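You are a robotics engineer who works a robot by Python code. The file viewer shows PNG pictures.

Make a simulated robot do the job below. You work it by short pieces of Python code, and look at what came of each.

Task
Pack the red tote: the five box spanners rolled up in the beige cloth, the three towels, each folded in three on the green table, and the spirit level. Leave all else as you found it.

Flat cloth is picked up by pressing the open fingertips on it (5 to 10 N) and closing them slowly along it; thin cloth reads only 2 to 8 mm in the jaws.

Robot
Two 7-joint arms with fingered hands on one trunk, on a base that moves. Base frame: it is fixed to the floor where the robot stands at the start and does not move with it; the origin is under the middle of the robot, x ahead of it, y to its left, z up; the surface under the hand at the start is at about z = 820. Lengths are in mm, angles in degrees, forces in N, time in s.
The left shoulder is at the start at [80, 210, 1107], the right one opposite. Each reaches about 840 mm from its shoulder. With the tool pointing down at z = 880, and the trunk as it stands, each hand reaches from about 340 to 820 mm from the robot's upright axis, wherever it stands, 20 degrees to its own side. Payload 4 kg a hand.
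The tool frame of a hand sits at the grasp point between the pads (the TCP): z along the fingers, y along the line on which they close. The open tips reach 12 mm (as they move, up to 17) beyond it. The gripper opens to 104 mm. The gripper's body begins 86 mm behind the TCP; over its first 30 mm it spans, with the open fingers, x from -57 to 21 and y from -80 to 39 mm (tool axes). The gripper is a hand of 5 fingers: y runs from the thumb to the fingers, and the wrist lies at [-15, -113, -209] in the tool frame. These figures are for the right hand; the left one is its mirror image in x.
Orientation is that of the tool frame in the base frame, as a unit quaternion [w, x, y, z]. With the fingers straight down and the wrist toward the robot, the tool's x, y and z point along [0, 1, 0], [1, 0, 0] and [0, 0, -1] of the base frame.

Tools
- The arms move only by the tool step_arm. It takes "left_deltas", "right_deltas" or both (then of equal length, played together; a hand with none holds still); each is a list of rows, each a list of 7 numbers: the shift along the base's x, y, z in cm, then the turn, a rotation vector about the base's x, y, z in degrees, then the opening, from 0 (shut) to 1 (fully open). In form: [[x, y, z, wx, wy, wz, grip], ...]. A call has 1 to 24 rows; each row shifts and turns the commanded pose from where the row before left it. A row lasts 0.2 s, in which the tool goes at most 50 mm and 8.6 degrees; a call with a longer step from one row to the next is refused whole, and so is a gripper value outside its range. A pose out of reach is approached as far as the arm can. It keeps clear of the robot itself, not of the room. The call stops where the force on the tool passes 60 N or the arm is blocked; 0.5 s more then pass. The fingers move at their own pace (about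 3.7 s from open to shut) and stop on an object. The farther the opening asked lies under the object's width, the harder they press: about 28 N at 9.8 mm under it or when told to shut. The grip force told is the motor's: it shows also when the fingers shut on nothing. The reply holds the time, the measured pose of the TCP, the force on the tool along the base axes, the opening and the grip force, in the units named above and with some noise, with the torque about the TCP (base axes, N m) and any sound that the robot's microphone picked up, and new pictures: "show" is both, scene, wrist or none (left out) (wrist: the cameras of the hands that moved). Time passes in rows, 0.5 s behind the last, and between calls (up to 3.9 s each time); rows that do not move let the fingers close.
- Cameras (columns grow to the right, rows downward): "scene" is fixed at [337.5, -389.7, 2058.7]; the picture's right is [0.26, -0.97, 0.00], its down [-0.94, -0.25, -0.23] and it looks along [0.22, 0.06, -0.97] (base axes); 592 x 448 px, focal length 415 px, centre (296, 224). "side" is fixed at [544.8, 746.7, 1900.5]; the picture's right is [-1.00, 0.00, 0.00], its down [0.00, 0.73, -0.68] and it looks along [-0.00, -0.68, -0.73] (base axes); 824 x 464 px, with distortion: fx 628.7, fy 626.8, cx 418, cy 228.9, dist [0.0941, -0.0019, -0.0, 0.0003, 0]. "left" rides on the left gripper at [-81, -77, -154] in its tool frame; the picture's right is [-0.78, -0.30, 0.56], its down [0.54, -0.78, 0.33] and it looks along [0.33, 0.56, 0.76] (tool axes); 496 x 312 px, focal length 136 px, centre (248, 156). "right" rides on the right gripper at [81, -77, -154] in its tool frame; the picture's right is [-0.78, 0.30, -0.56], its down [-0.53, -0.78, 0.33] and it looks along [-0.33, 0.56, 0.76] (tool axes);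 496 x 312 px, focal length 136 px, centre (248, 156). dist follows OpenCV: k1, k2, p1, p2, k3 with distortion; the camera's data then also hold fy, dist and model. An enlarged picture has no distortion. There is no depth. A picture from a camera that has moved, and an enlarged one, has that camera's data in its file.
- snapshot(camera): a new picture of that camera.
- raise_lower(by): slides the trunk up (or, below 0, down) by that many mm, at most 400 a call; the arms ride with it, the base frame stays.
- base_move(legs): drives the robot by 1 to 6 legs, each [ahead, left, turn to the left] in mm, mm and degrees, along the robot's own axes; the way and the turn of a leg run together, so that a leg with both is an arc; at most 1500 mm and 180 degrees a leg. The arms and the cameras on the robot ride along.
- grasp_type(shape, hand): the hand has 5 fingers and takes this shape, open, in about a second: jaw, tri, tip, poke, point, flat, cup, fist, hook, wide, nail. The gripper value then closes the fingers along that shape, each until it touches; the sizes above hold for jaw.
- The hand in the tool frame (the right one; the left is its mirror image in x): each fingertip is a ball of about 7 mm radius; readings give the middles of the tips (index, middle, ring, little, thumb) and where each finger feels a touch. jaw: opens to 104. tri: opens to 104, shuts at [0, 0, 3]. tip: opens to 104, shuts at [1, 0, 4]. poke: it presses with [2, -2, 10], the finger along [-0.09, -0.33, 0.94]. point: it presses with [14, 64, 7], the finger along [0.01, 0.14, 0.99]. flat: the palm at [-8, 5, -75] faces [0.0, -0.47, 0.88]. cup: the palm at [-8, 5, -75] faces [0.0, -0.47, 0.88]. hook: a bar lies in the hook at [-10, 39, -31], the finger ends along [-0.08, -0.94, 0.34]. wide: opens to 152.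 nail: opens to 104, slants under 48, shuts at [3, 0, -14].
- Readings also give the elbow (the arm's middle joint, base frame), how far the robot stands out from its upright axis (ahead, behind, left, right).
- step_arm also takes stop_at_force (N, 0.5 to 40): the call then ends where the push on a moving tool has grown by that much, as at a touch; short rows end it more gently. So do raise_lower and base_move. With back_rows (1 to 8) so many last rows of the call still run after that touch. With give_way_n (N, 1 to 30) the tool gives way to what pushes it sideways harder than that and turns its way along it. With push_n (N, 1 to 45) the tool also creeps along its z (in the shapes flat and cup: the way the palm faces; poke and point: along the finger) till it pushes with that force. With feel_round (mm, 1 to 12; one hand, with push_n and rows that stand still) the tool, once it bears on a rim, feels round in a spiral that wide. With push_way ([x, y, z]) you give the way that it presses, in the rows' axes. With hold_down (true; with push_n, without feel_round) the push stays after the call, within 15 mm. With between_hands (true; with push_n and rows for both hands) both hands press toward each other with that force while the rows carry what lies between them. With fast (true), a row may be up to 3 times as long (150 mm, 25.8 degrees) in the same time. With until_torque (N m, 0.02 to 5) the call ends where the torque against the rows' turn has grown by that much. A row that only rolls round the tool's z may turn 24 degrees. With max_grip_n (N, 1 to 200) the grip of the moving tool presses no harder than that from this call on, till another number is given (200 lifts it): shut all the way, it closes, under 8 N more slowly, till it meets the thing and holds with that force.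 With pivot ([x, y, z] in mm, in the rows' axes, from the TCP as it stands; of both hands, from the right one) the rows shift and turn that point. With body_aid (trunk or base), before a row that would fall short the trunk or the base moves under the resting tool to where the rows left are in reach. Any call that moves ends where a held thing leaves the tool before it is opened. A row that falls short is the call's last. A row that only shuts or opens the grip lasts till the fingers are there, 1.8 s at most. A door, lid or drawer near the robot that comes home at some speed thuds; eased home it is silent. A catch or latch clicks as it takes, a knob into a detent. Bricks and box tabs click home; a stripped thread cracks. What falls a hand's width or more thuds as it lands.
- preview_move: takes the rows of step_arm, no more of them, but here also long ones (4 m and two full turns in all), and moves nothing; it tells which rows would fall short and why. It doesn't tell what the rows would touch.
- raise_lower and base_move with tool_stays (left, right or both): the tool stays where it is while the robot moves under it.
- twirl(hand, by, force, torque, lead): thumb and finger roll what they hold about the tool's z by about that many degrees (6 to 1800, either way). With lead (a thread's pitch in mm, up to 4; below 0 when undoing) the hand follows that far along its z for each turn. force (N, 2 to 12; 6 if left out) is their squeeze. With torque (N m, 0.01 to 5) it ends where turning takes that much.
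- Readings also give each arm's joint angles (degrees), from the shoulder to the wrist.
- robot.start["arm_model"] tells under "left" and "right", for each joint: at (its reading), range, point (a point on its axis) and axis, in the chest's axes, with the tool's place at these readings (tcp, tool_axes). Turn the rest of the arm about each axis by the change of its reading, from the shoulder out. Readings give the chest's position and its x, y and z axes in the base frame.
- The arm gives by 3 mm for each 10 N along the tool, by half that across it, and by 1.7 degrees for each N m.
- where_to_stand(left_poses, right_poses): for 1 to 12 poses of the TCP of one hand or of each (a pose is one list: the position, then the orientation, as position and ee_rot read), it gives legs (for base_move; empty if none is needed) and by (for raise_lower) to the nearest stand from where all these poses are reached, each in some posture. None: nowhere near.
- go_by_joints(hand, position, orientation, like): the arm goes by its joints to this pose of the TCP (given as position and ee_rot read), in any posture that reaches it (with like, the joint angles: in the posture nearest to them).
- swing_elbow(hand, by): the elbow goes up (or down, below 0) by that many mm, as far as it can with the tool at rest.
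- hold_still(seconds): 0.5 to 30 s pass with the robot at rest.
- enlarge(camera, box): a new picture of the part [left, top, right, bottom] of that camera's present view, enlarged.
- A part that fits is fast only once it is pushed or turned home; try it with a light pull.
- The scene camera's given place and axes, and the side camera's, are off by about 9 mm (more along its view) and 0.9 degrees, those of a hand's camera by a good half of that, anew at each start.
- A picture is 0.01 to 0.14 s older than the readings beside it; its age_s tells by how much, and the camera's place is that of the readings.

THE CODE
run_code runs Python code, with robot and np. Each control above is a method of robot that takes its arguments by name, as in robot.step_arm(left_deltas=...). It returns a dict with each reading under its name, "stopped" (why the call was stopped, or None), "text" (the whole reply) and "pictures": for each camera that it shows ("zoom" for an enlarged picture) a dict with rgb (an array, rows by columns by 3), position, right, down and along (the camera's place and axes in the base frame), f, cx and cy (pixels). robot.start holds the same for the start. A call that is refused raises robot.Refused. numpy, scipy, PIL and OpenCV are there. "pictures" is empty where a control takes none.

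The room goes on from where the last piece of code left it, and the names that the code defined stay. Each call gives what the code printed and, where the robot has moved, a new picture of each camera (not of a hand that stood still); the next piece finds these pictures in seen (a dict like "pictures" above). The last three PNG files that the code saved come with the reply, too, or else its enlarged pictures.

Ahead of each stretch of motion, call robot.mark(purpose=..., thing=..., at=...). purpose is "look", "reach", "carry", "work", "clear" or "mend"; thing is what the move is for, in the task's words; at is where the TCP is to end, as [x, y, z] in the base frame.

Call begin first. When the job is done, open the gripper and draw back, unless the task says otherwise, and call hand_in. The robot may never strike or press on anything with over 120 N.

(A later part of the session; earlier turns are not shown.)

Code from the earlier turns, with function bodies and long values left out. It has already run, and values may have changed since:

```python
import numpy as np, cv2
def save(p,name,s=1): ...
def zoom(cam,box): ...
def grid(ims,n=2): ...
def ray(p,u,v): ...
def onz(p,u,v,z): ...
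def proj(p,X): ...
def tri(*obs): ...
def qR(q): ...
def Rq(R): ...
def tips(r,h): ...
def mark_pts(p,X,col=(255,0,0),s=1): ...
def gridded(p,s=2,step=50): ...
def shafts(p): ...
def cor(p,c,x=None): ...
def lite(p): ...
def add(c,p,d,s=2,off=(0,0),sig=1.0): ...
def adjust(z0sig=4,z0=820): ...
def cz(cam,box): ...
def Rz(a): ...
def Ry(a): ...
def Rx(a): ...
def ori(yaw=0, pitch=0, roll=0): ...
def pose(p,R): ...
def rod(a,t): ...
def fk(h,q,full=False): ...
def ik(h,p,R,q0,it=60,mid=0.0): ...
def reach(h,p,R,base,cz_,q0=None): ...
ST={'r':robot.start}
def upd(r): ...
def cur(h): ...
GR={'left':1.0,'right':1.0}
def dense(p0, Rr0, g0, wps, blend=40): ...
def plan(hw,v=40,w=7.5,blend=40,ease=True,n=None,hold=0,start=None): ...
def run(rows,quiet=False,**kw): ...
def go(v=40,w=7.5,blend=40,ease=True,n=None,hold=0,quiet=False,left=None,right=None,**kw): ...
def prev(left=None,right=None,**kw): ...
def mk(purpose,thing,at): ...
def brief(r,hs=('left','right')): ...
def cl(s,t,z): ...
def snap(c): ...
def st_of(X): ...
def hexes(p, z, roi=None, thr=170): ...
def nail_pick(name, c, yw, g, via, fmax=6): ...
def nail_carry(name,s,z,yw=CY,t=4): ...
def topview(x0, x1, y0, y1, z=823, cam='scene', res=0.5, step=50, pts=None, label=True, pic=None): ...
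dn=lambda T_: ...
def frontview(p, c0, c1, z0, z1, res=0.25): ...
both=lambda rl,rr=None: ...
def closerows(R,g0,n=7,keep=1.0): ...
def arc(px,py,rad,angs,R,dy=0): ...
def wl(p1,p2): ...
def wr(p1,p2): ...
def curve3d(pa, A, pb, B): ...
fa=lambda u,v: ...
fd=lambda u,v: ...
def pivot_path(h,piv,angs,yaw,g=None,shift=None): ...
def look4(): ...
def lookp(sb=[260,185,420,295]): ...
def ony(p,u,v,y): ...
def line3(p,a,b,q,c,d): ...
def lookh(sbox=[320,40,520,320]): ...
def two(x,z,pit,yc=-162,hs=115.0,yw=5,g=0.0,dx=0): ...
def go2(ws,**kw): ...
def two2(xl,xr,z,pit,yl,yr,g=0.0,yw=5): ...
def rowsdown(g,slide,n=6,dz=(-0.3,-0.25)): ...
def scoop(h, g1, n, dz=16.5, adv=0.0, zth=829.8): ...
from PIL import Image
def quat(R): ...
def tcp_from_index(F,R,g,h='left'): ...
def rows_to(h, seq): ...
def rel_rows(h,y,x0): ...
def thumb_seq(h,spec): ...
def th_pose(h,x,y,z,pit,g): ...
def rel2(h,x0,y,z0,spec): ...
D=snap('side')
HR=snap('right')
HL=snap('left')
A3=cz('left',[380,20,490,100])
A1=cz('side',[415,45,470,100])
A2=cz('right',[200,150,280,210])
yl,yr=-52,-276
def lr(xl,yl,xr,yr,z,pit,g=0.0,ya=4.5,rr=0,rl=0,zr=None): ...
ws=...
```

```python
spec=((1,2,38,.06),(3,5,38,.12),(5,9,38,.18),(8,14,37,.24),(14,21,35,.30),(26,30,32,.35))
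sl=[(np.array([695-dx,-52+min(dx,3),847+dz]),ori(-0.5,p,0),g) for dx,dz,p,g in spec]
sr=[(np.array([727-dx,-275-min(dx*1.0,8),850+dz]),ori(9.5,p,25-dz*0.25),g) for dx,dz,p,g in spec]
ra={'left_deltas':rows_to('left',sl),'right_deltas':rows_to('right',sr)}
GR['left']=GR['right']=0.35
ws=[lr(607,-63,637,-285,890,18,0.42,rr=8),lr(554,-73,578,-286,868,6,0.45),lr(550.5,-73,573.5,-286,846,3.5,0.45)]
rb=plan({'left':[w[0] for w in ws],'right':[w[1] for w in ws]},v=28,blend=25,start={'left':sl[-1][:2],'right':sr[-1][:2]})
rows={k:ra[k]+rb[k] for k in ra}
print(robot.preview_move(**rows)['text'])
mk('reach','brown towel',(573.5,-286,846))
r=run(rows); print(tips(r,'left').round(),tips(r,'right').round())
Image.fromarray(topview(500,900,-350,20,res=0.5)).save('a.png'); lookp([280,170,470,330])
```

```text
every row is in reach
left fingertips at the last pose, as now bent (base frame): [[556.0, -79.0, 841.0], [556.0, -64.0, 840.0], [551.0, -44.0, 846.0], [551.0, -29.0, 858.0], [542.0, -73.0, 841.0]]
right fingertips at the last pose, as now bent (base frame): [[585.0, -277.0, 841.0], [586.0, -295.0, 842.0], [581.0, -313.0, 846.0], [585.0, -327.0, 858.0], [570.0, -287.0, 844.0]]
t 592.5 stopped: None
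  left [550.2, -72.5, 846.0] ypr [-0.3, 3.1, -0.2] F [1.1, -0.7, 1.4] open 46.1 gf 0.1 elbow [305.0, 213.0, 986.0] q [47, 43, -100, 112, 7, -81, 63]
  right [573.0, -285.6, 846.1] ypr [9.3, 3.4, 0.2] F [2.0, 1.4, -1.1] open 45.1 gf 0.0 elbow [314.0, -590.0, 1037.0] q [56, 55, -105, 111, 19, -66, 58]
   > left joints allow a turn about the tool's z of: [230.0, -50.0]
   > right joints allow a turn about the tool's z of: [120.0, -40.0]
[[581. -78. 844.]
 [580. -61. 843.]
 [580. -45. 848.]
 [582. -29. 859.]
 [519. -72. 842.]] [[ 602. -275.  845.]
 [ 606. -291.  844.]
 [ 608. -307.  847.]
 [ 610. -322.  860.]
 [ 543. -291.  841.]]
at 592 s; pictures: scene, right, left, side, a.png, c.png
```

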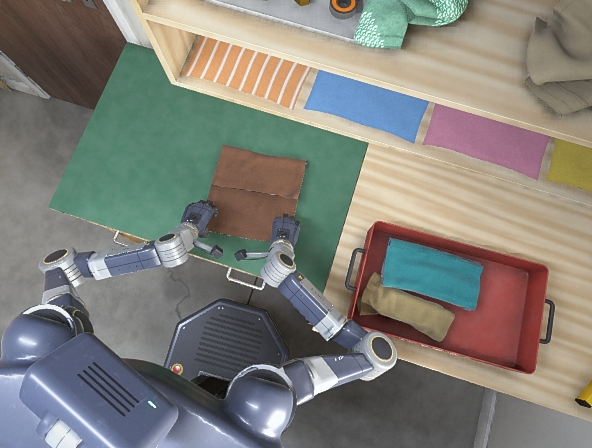

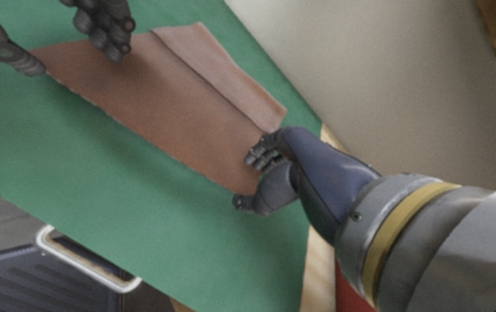

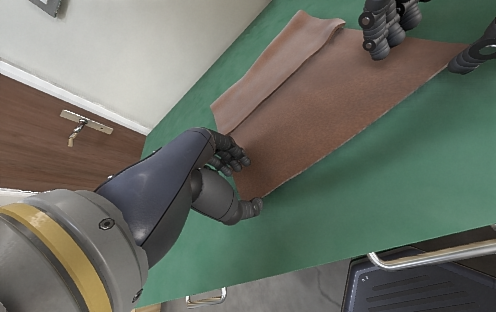

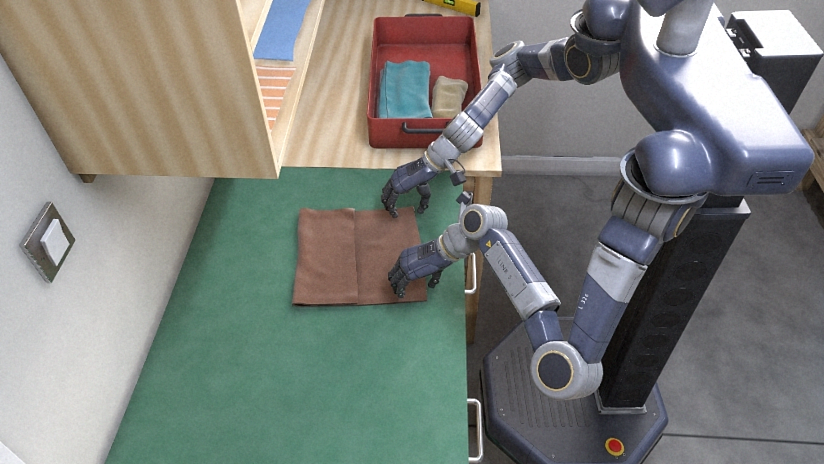

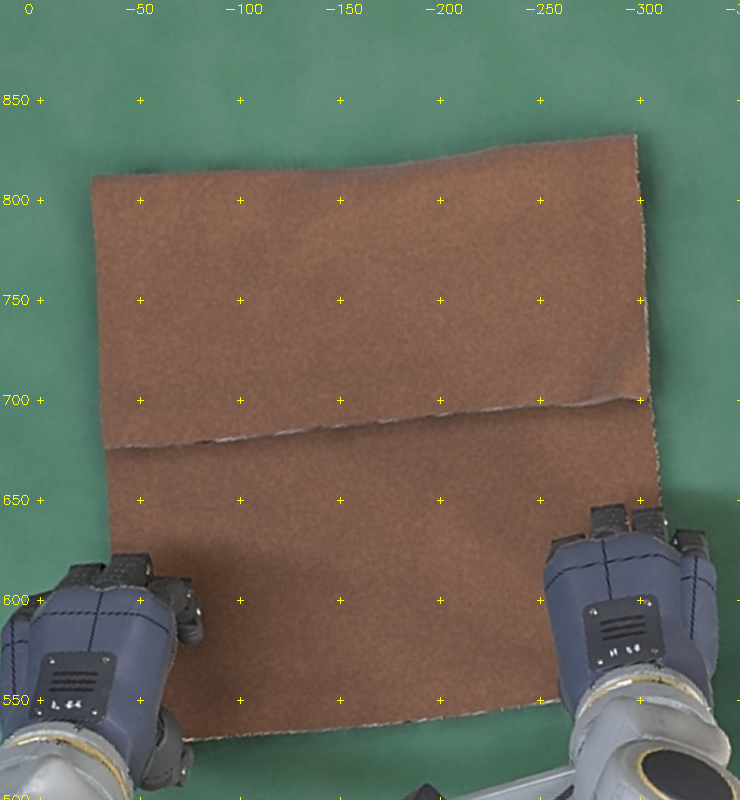

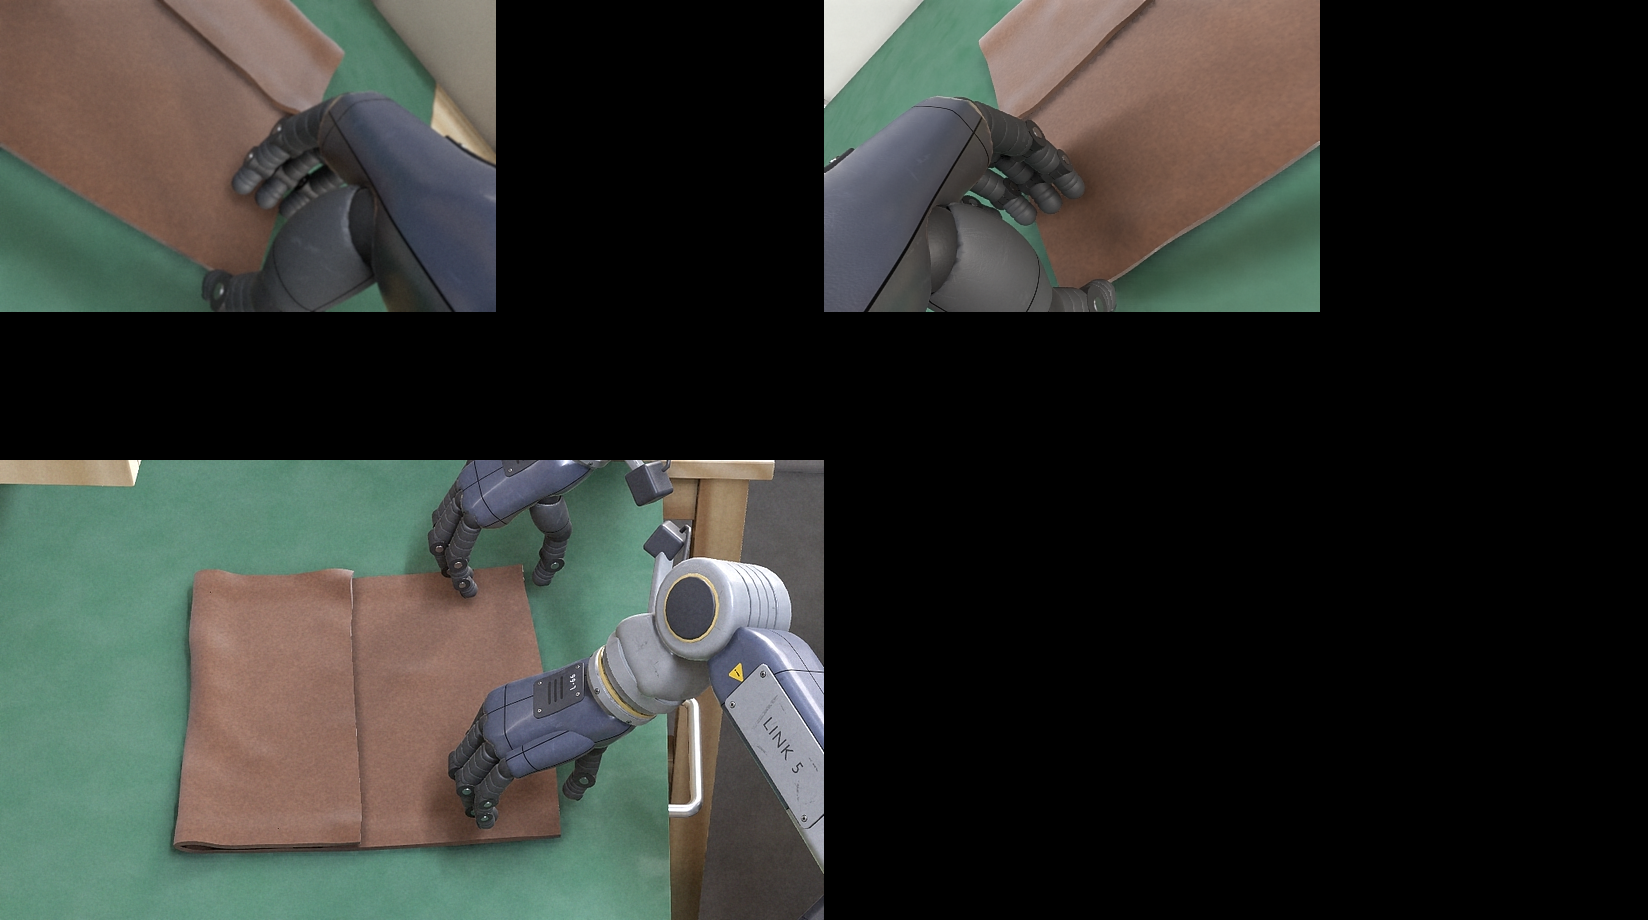

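```python
def pinch_rows(h,yaw,adv=17):
    p,R=cur(h); Rn=ori(yaw,5,0); d=np.array([np.cos(np.radians(yaw)),np.sin(np.radians(yaw)),0])
    P=np.array([p[0],p[1],835.3])
    seq=[(P+[0,0,4.5],Rn,0.45),(P,Rn,0.45),(P,Rn,0.45),(P,Rn,0.45)]
    for k in range(1,9): seq.append((P+d*adv*k/8-[0,0,2.2*k/8],Rn,0.45*(1-k/8)))
    seq.append(seq[-1])
    return rows_to(h,seq)
mk('reach','brown towel',(590,-283,833))
r=run({'left_deltas':pinch_rows('left',-0.5),'right_deltas':pinch_rows('right',9.5)},push_n=4,max_grip_n=20)
print(tips(r,'left').round(),tips(r,'right').round())
lookp([340,190,470,320])
```

```text
t 595.6 stopped: None
  left [567.4, -73.6, 835.5] ypr [-0.5, 5.6, -0.1] F [0.1, -1.9, 3.9] open 0.0 gf 11.0 elbow [305.0, 210.0, 984.0] q [47, 42, -100, 108, 4, -76, 64]
  right [589.4, -280.9, 834.4] ypr [9.8, 5.5, 0.1] F [-1.7, 1.2, 5.9] open 9.7 gf 20.1 elbow [316.0, -582.0, 1029.0] q [55, 53, -105, 107, 16, -62, 58]
   > left joints allow a turn about the tool's z of: [60.0, -60.0]
   > right joints allow a turn about the tool's z of: [70.0, -40.0]
[[573. -80. 832.]
 [575. -62. 831.]
 [568. -45. 835.]
 [568. -32. 847.]
 [556. -75. 828.]] [[ 602. -272.  832.]
 [ 601. -291.  833.]
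 [ 602. -306.  835.]
 [ 605. -321.  847.]
 [ 587. -279.  835.]]
at 596 s; pictures: scene, right, left, side, c.png
```

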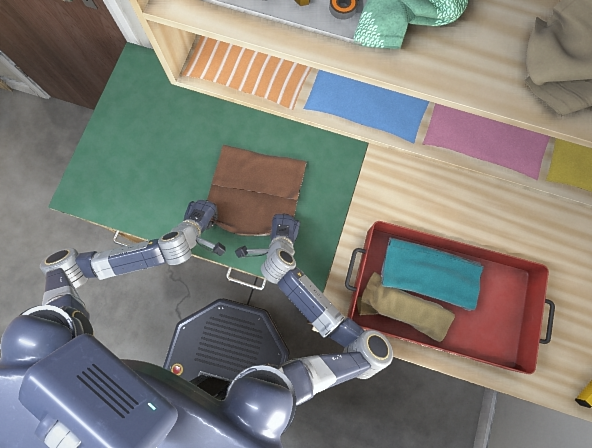

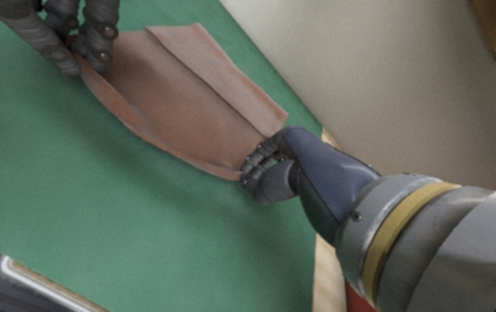

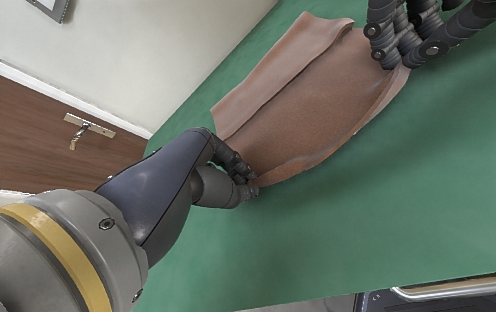

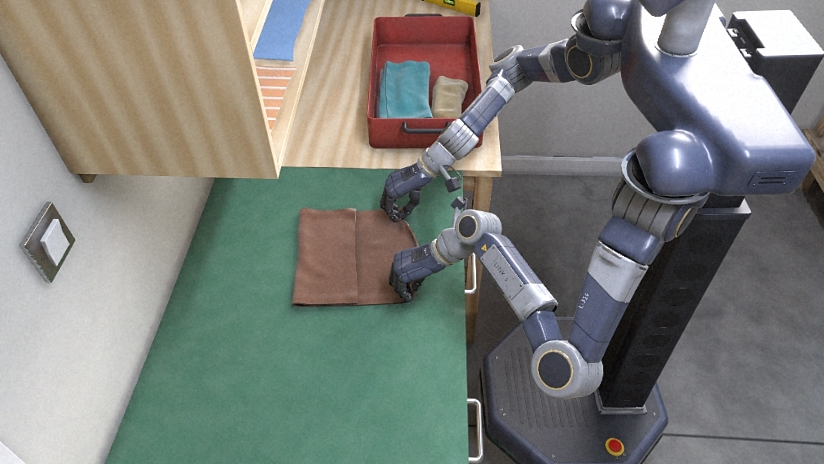

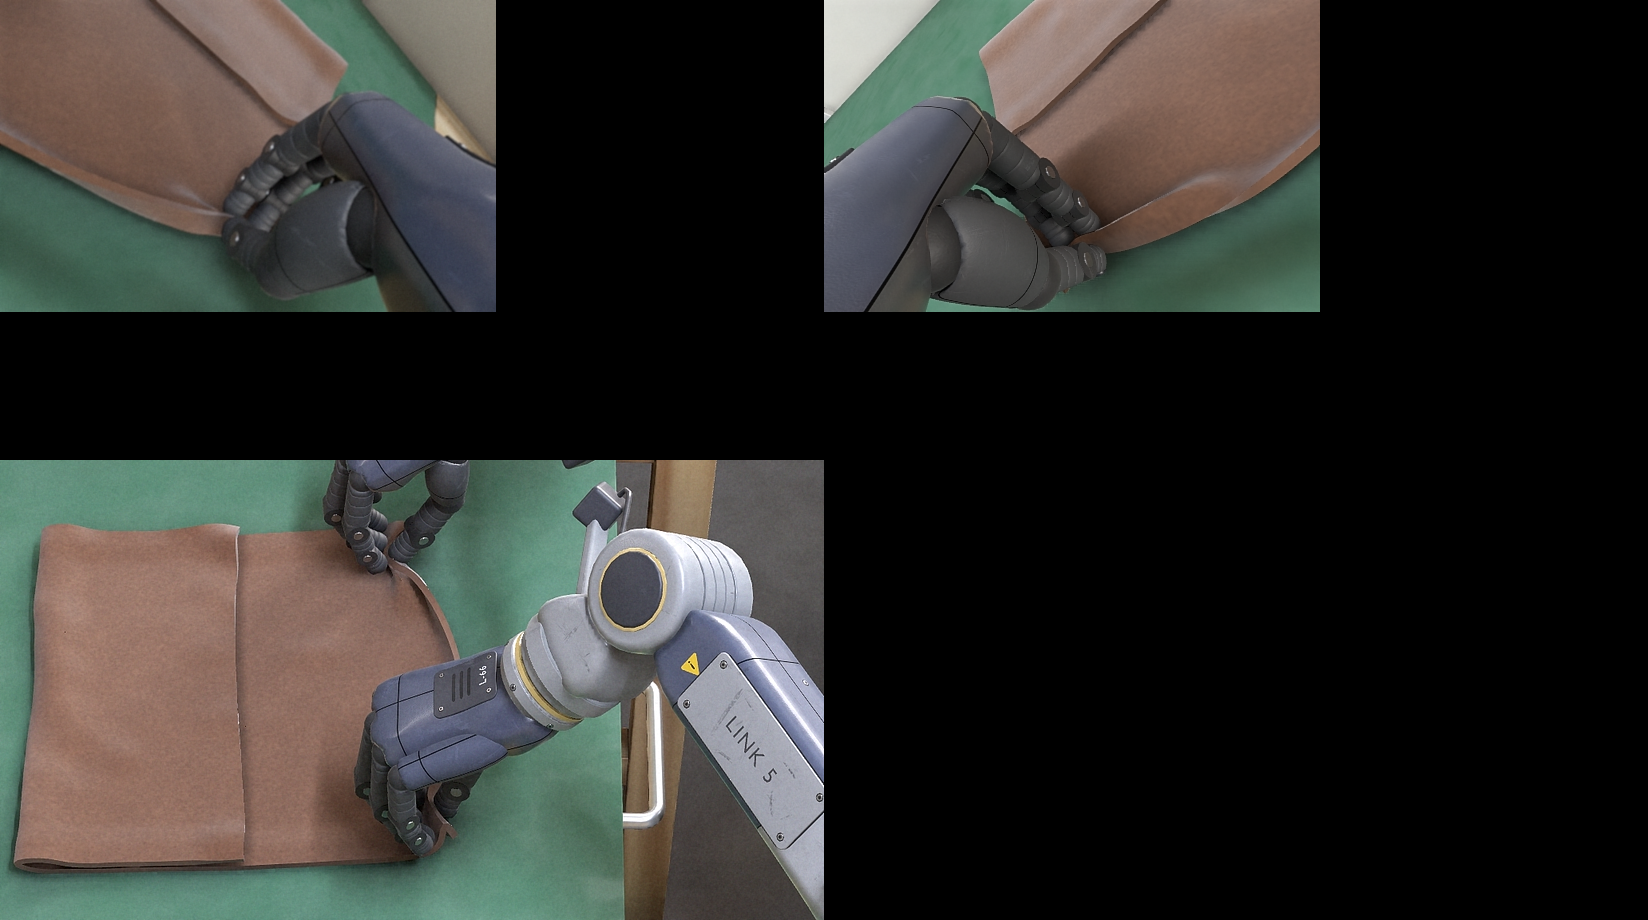

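```python
print(ST['r']['text'][:700])
Image.fromarray(grid([cz('right',[30,20,150,120])['rgb'],cz('left',[220,150,300,220])['rgb'],cz('right',[200,140,280,210])['rgb'],cz('left',[360,20,460,110])['rgb']])).resize((1488,936)).save('c.png')
Image.fromarray(cz('side',[385,270,435,310])['rgb']).save('a.png')
```

```text
time: 595.6
left_position: [567.4, -73.6, 835.5]
left_ee_rot: [0.035, 0.709, 0.703, 0.034]
left_ft_force: [0.1, -1.9, 3.9]
left_ft_torque: [0.11, 0.02, -0.01]
left_opening: 0.0
left_gripper_force: 11.0
left_shape: jaw
left_fingertips: [[-6.3, 4.8, 4.3], [11.9, 6.6, 5.0], [28.2, -0.1, 0.7], [41.8, 1.0, -11.3], [-1.0, -11.8, 6.1]]
left_joint angles: [46.6, 42.2, -100.0, 107.7, 4.1, -76.2, 63.7]
left_elbow: [305.0, 210.0, 984.0]
right_position: [589.4, -280.9, 834.4]
right_ee_rot: [0.03, 0.643, 0.764, 0.037]
right_ft_force: [-1.7, 1.2, 5.9]
right_ft_torque: [0.09, -0.1, 0.09]
right_opening: 9.7
right_gripper_force: 20.1
right_shape: jaw
right_fingertips: [[6.3, 13.5, 4.0], [-11.9, 9.5, 2.4], [-
at 596 s; pictures: c.png, a.png
```

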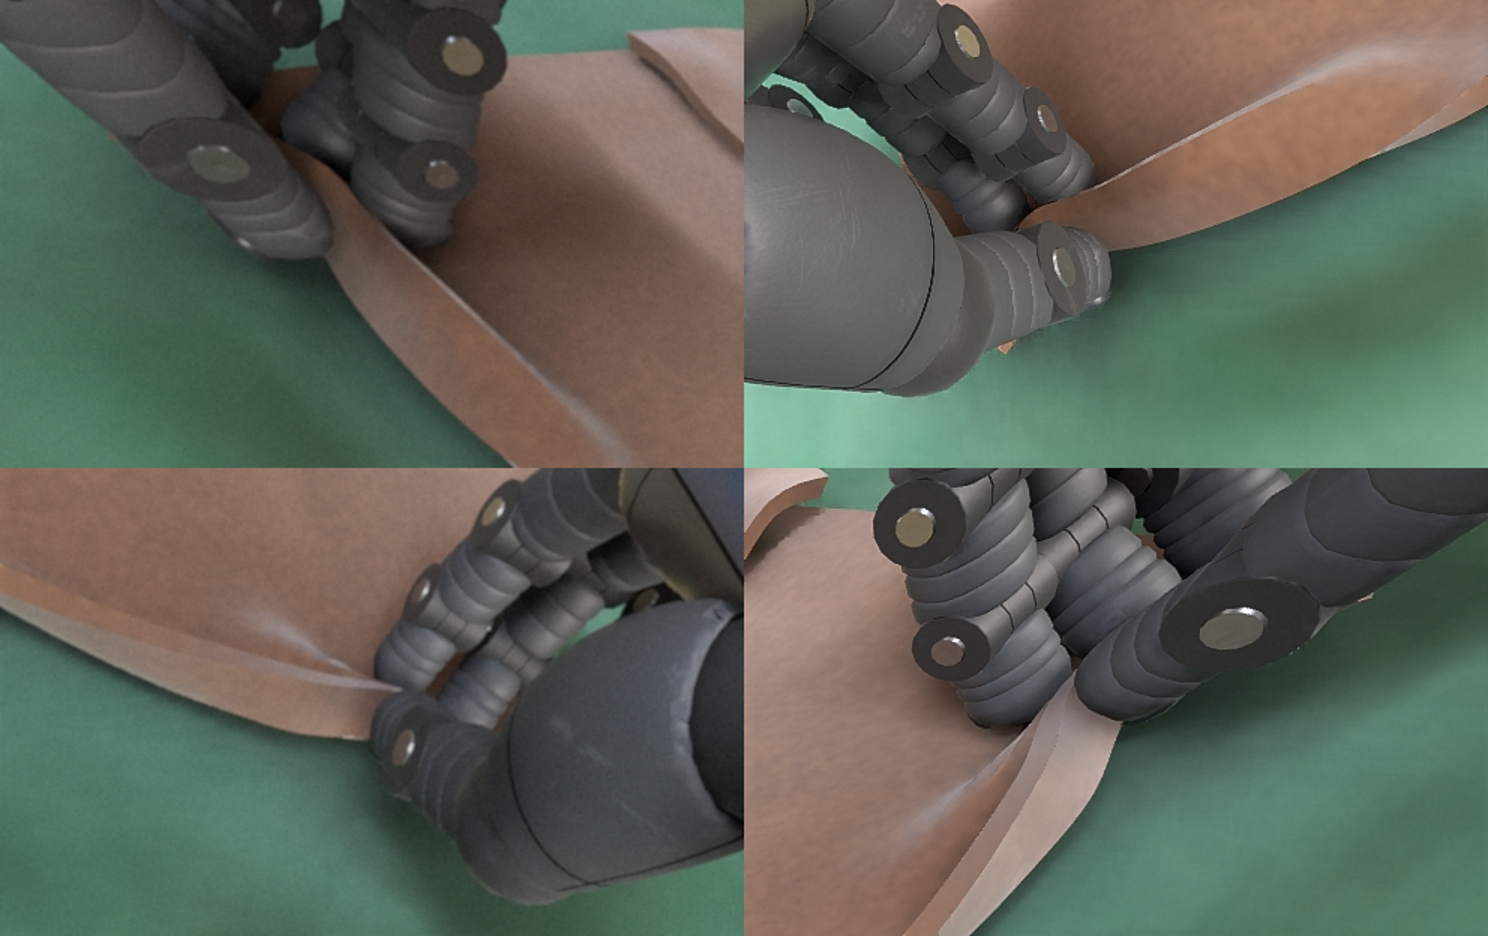

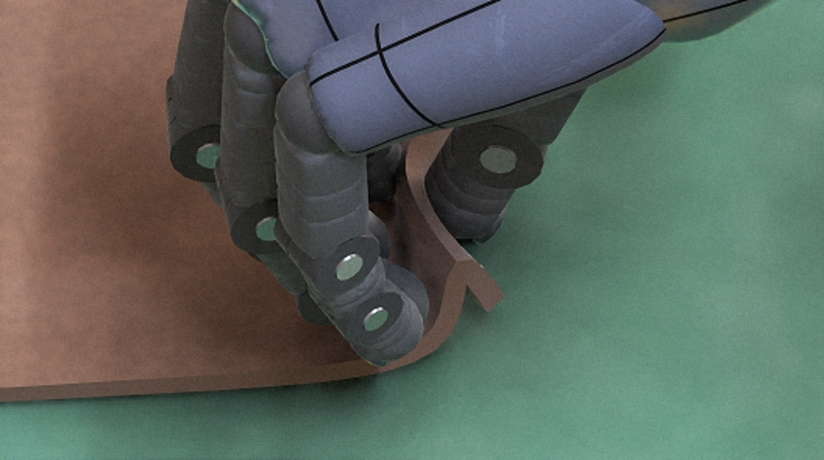

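```python
seq_l=[(np.array([567.5,-73.5,z]),ori(-0.5,5,0),0) for z in (836.5,840,848)]+[(np.array([572,-73,861.]),ori(-0.5,5,0),0),(np.array([581,-72,876.]),ori(-0.5,4,0),0)]
seq_r=[(np.array([589.5,-281,z]),ori(9.5,5,0),0) for z in (835.5,839,847)]+[(np.array([594,-281.5,860.]),ori(9.5,5,0),0),(np.array([603,-282,876.]),ori(9.5,4,0),0)]
mk('work','brown towel',(775,-274,860))
r=run({'left_deltas':rows_to('left',seq_l),'right_deltas':rows_to('right',seq_r)})
lookp([340,190,470,320])
```

```text
t 597.2 stopped: None
  left [581.7, -71.2, 873.5] ypr [-0.5, 3.5, -0.1] F [-1.0, 0.2, -2.0] open 0.0 gf 19.9 elbow [329.0, 207.0, 996.0] q [41, 46, -90, 109, 13, -82, 60]
  right [604.0, -284.1, 873.9] ypr [9.3, 3.8, -0.1] F [0.3, 0.3, -2.7] open 5.2 gf 20.1 elbow [337.0, -583.0, 1047.0] q [51, 58, -97, 108, 25, -68, 55]
   > left joints allow a turn about the tool's z of: [220.0, -50.0]
   > right joints allow a turn about the tool's z of: [120.0, -210.0]
at 598 s; pictures: scene, right, left, side, c.png
```

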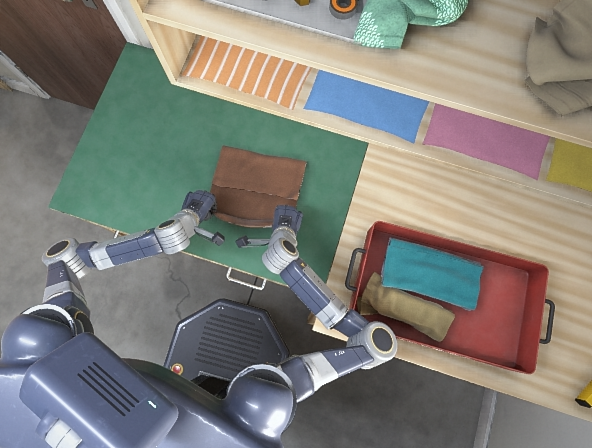

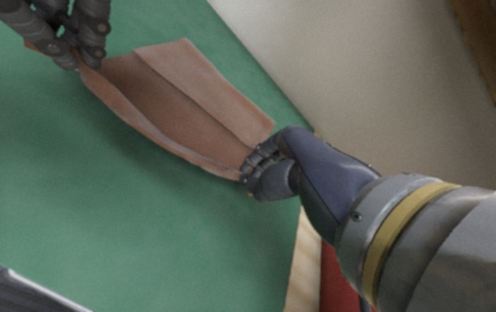

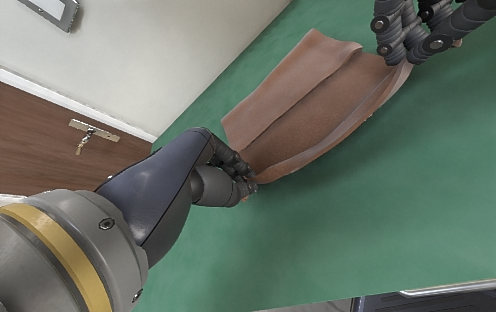

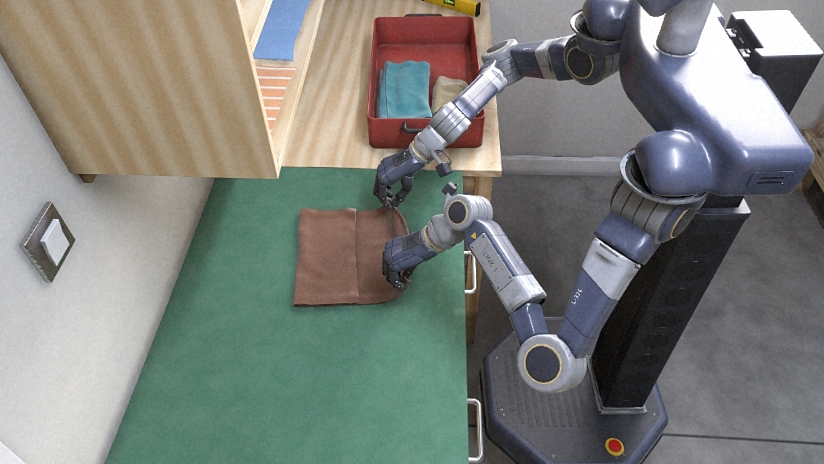

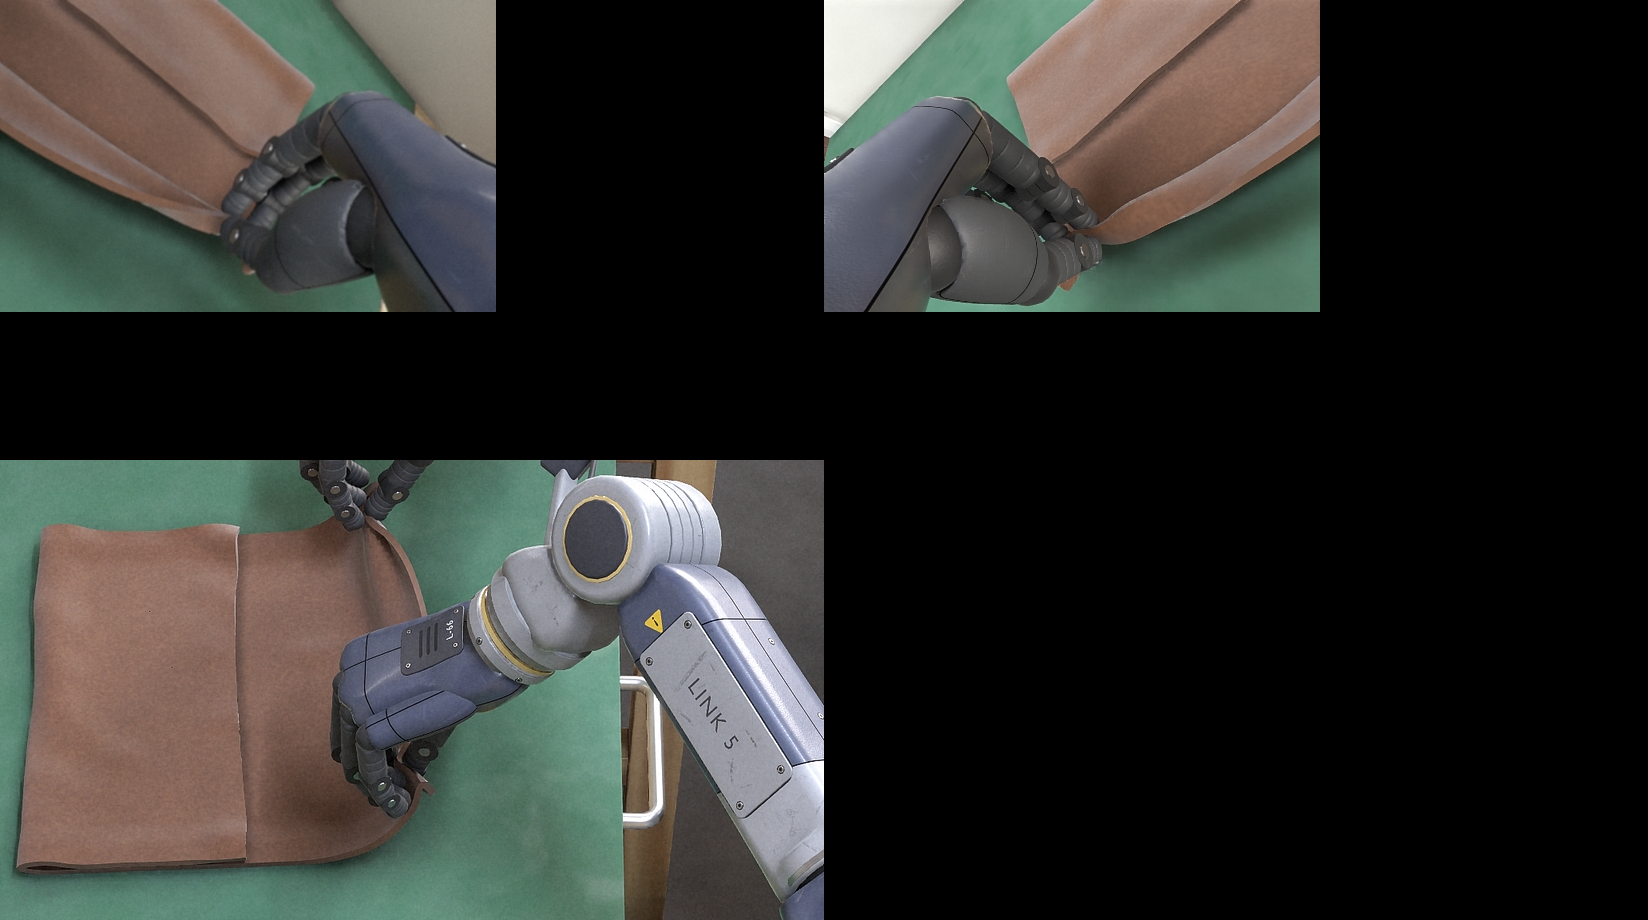

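```python
ws=[lr(630,-67,650,-278,906,0),lr(704,-62,722,-271,905,-8),lr(756,-58,772,-267,861,-14)]
go2(ws,pv=True,v=22,blend=30)
r=go2(ws,v=22,blend=30)
Image.fromarray(topview(600,900,-350,20,res=0.5)).save('a.png'); lookp([280,180,410,320])
```

```text
7 rows: every row is in reach
left fingertips at the last pose, as now bent (base frame): [[761.0, -64.0, 855.0], [758.0, -46.0, 857.0], [756.0, -30.0, 860.0], [760.0, -16.0, 873.0], [747.0, -59.0, 859.0]]
right fingertips at the last pose, as now bent (base frame): [[782.0, -258.0, 852.0], [781.0, -276.0, 854.0], [780.0, -293.0, 859.0], [788.0, -307.0, 871.0], [770.0, -264.0, 861.0]]
t 600.9 stopped: None
  left [755.5, -58.3, 861.2] ypr [-0.6, -13.9, 0.2] F [-1.0, -0.1, -0.2] open 0.0 gf 20.2 elbow [443.0, 126.0, 1078.0] q [12, 67, -67, 49, 45, -71, 32]
  right [772.2, -266.2, 861.1] ypr [9.8, -14.0, 0.2] F [-0.8, -0.9, 0.4] open 2.2 gf 19.9 elbow [461.0, -456.0, 1107.0] q [14, 72, -77, 44, 60, -64, 22]
   > left joints allow a turn about the tool's z of: [60.0, -60.0]
   > right joints allow a turn about the tool's z of: [60.0, -40.0]
at 601 s; pictures: scene, right, left, side, a.png, c.png
```

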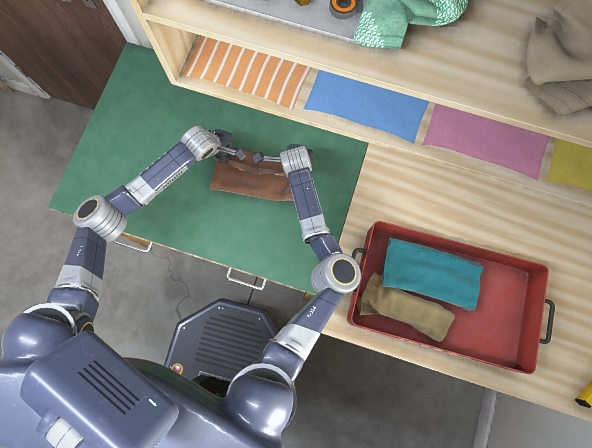

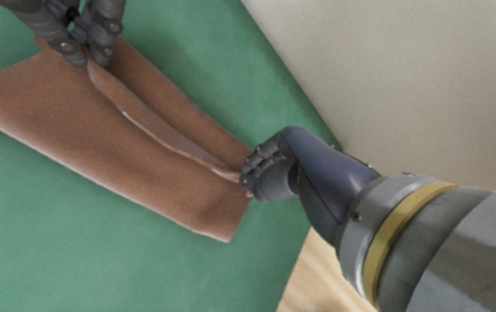

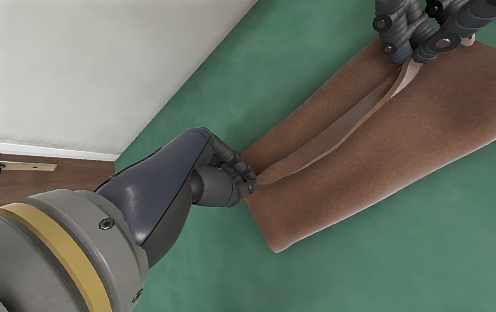

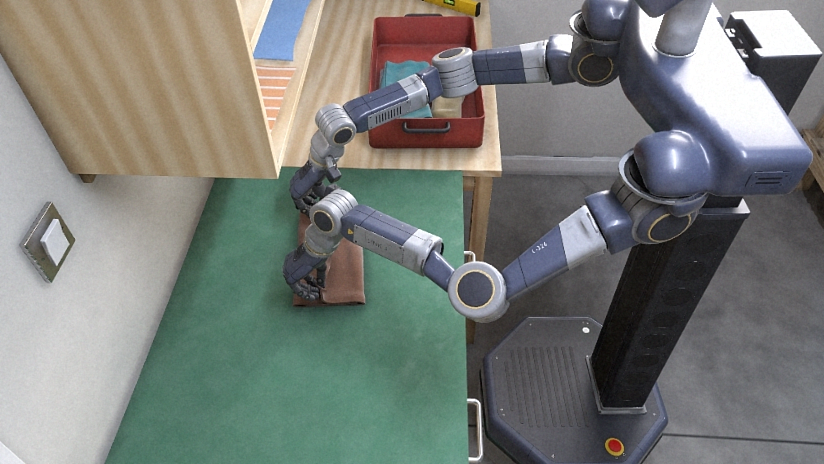

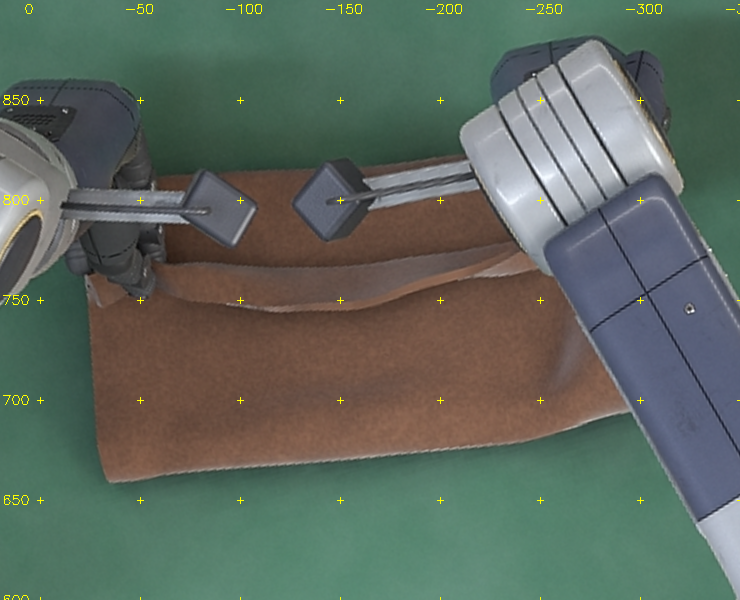

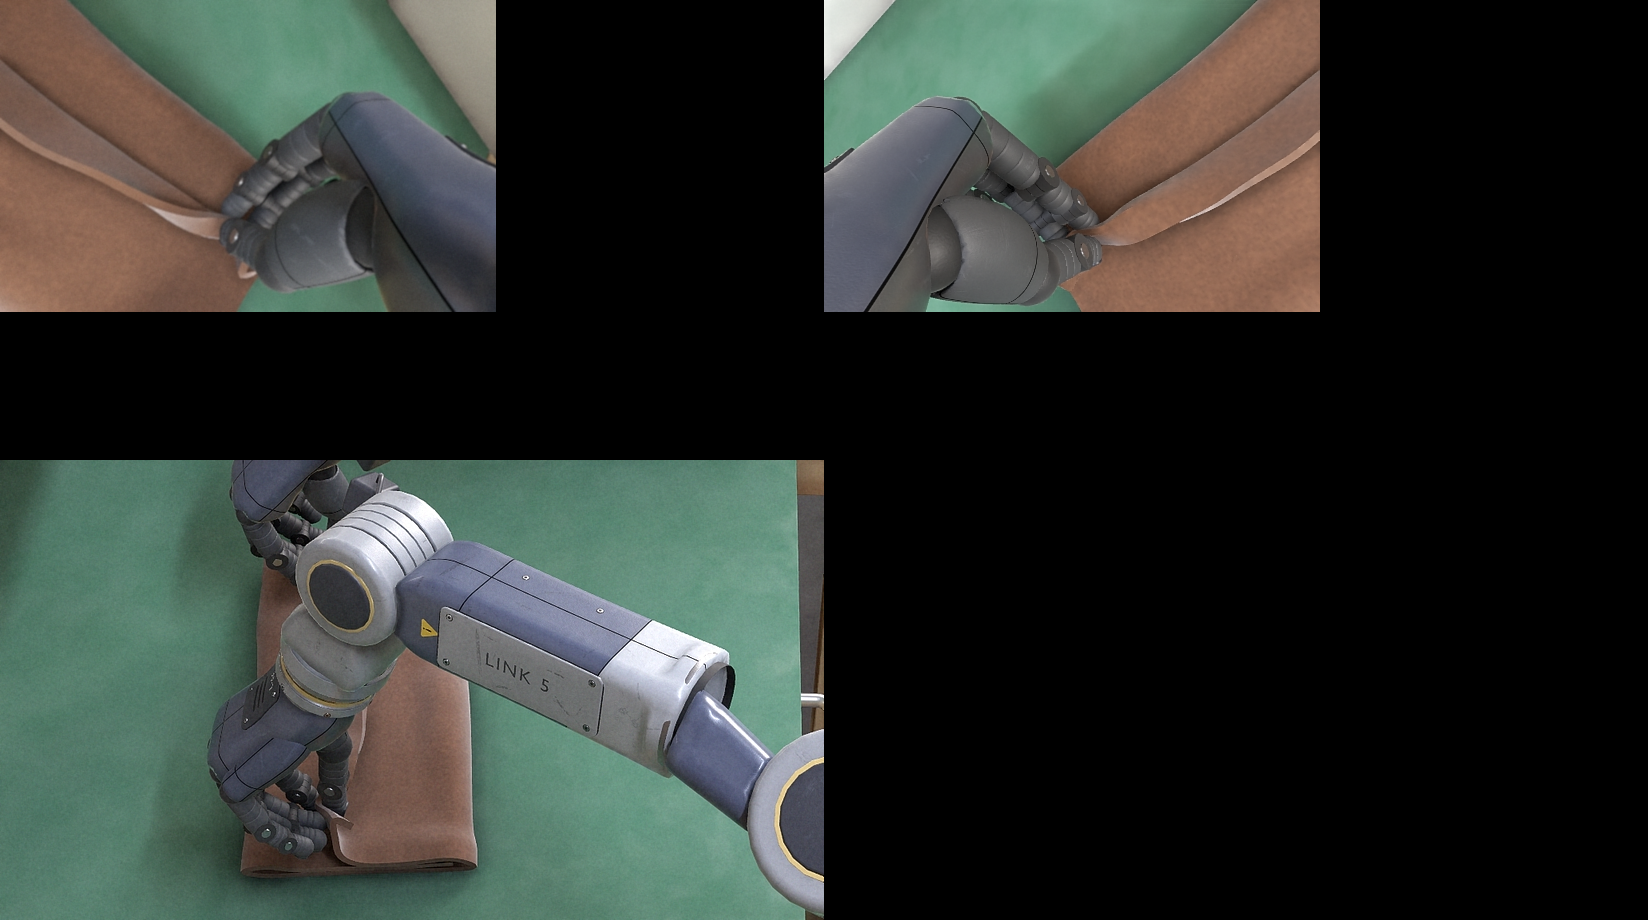

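```python
def thumb_seq2(h,yaw,pre,spec):
    p,R=cur(h); d=np.array([np.cos(np.radians(4.5)),np.sin(np.radians(4.5)),0]); out=[]
    out.append((p+d*pre*0.5-[0,0,1],R,0)); p=p+d*pre-[0,0,2]; out.append((p,R,0))
    T0=p+R@[0,-8,2.5]
    for dx,z,pit,g in spec:
        Rn=ori(yaw,pit,0); T=T0+d*dx; T[2]=z; out.append((T-Rn@[0,-(max(g,0.02)*52+7.5),2.5],Rn,g))
    return out
spec=[(0,857,-11,.07),(1,855,-6,.13),(2,852,-1,.19),(4,849,4,.25),(8,847,9,.31),(13,846,13,.36),(20,846,16,.41),(28,846,17,.45),(35,848,17,.45),(38,856,17,.45),(35,868,17,.45)]
sl=thumb_seq2('left',-0.5,13,spec); sr=thumb_seq2('right',9.5,5,spec); print(sl[-1][0],sr[-1][0])
rows={'left_deltas':rows_to('left',sl),'right_deltas':rows_to('right',sr)}
print(robot.preview_move(**rows)['text'][:80])
mk('work','brown towel',sr[-1][0])
r=run(rows)
Image.fromarray(topview(600,900,-350,20,res=0.5)).save('a.png'); lookp([280,180,410,320])
```

```text
[823.80420927 -54.68577687 879.42504757] [ 832.25449888 -259.72529814  879.42504757]
every row is in reach
left fingertips at the last pose, as now bent (base frame)
t 604.2 stopped: None
  left [823.4, -53.9, 879.0] ypr [-0.2, 16.9, -0.1] F [-1.0, 0.7, 1.5] open 45.7 gf 0.0 elbow [417.0, 151.0, 1049.0] q [19, 60, -73, 59, 16, -47, 53]
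  right [832.1, -260.3, 879.4] ypr [9.2, 17.0, 0.1] F [1.4, 0.3, -0.1] open 44.3 gf 0.0 elbow [432.0, -492.0, 1075.0] q [23, 65, -82, 58, 29, -38, 46]
   > left joints allow a turn about the tool's z of: [30.0, -80.0]
   > right joints allow a turn about the tool's z of: [80.0, -20.0]
at 604 s; pictures: scene, right, left, side, a.png, c.png
```

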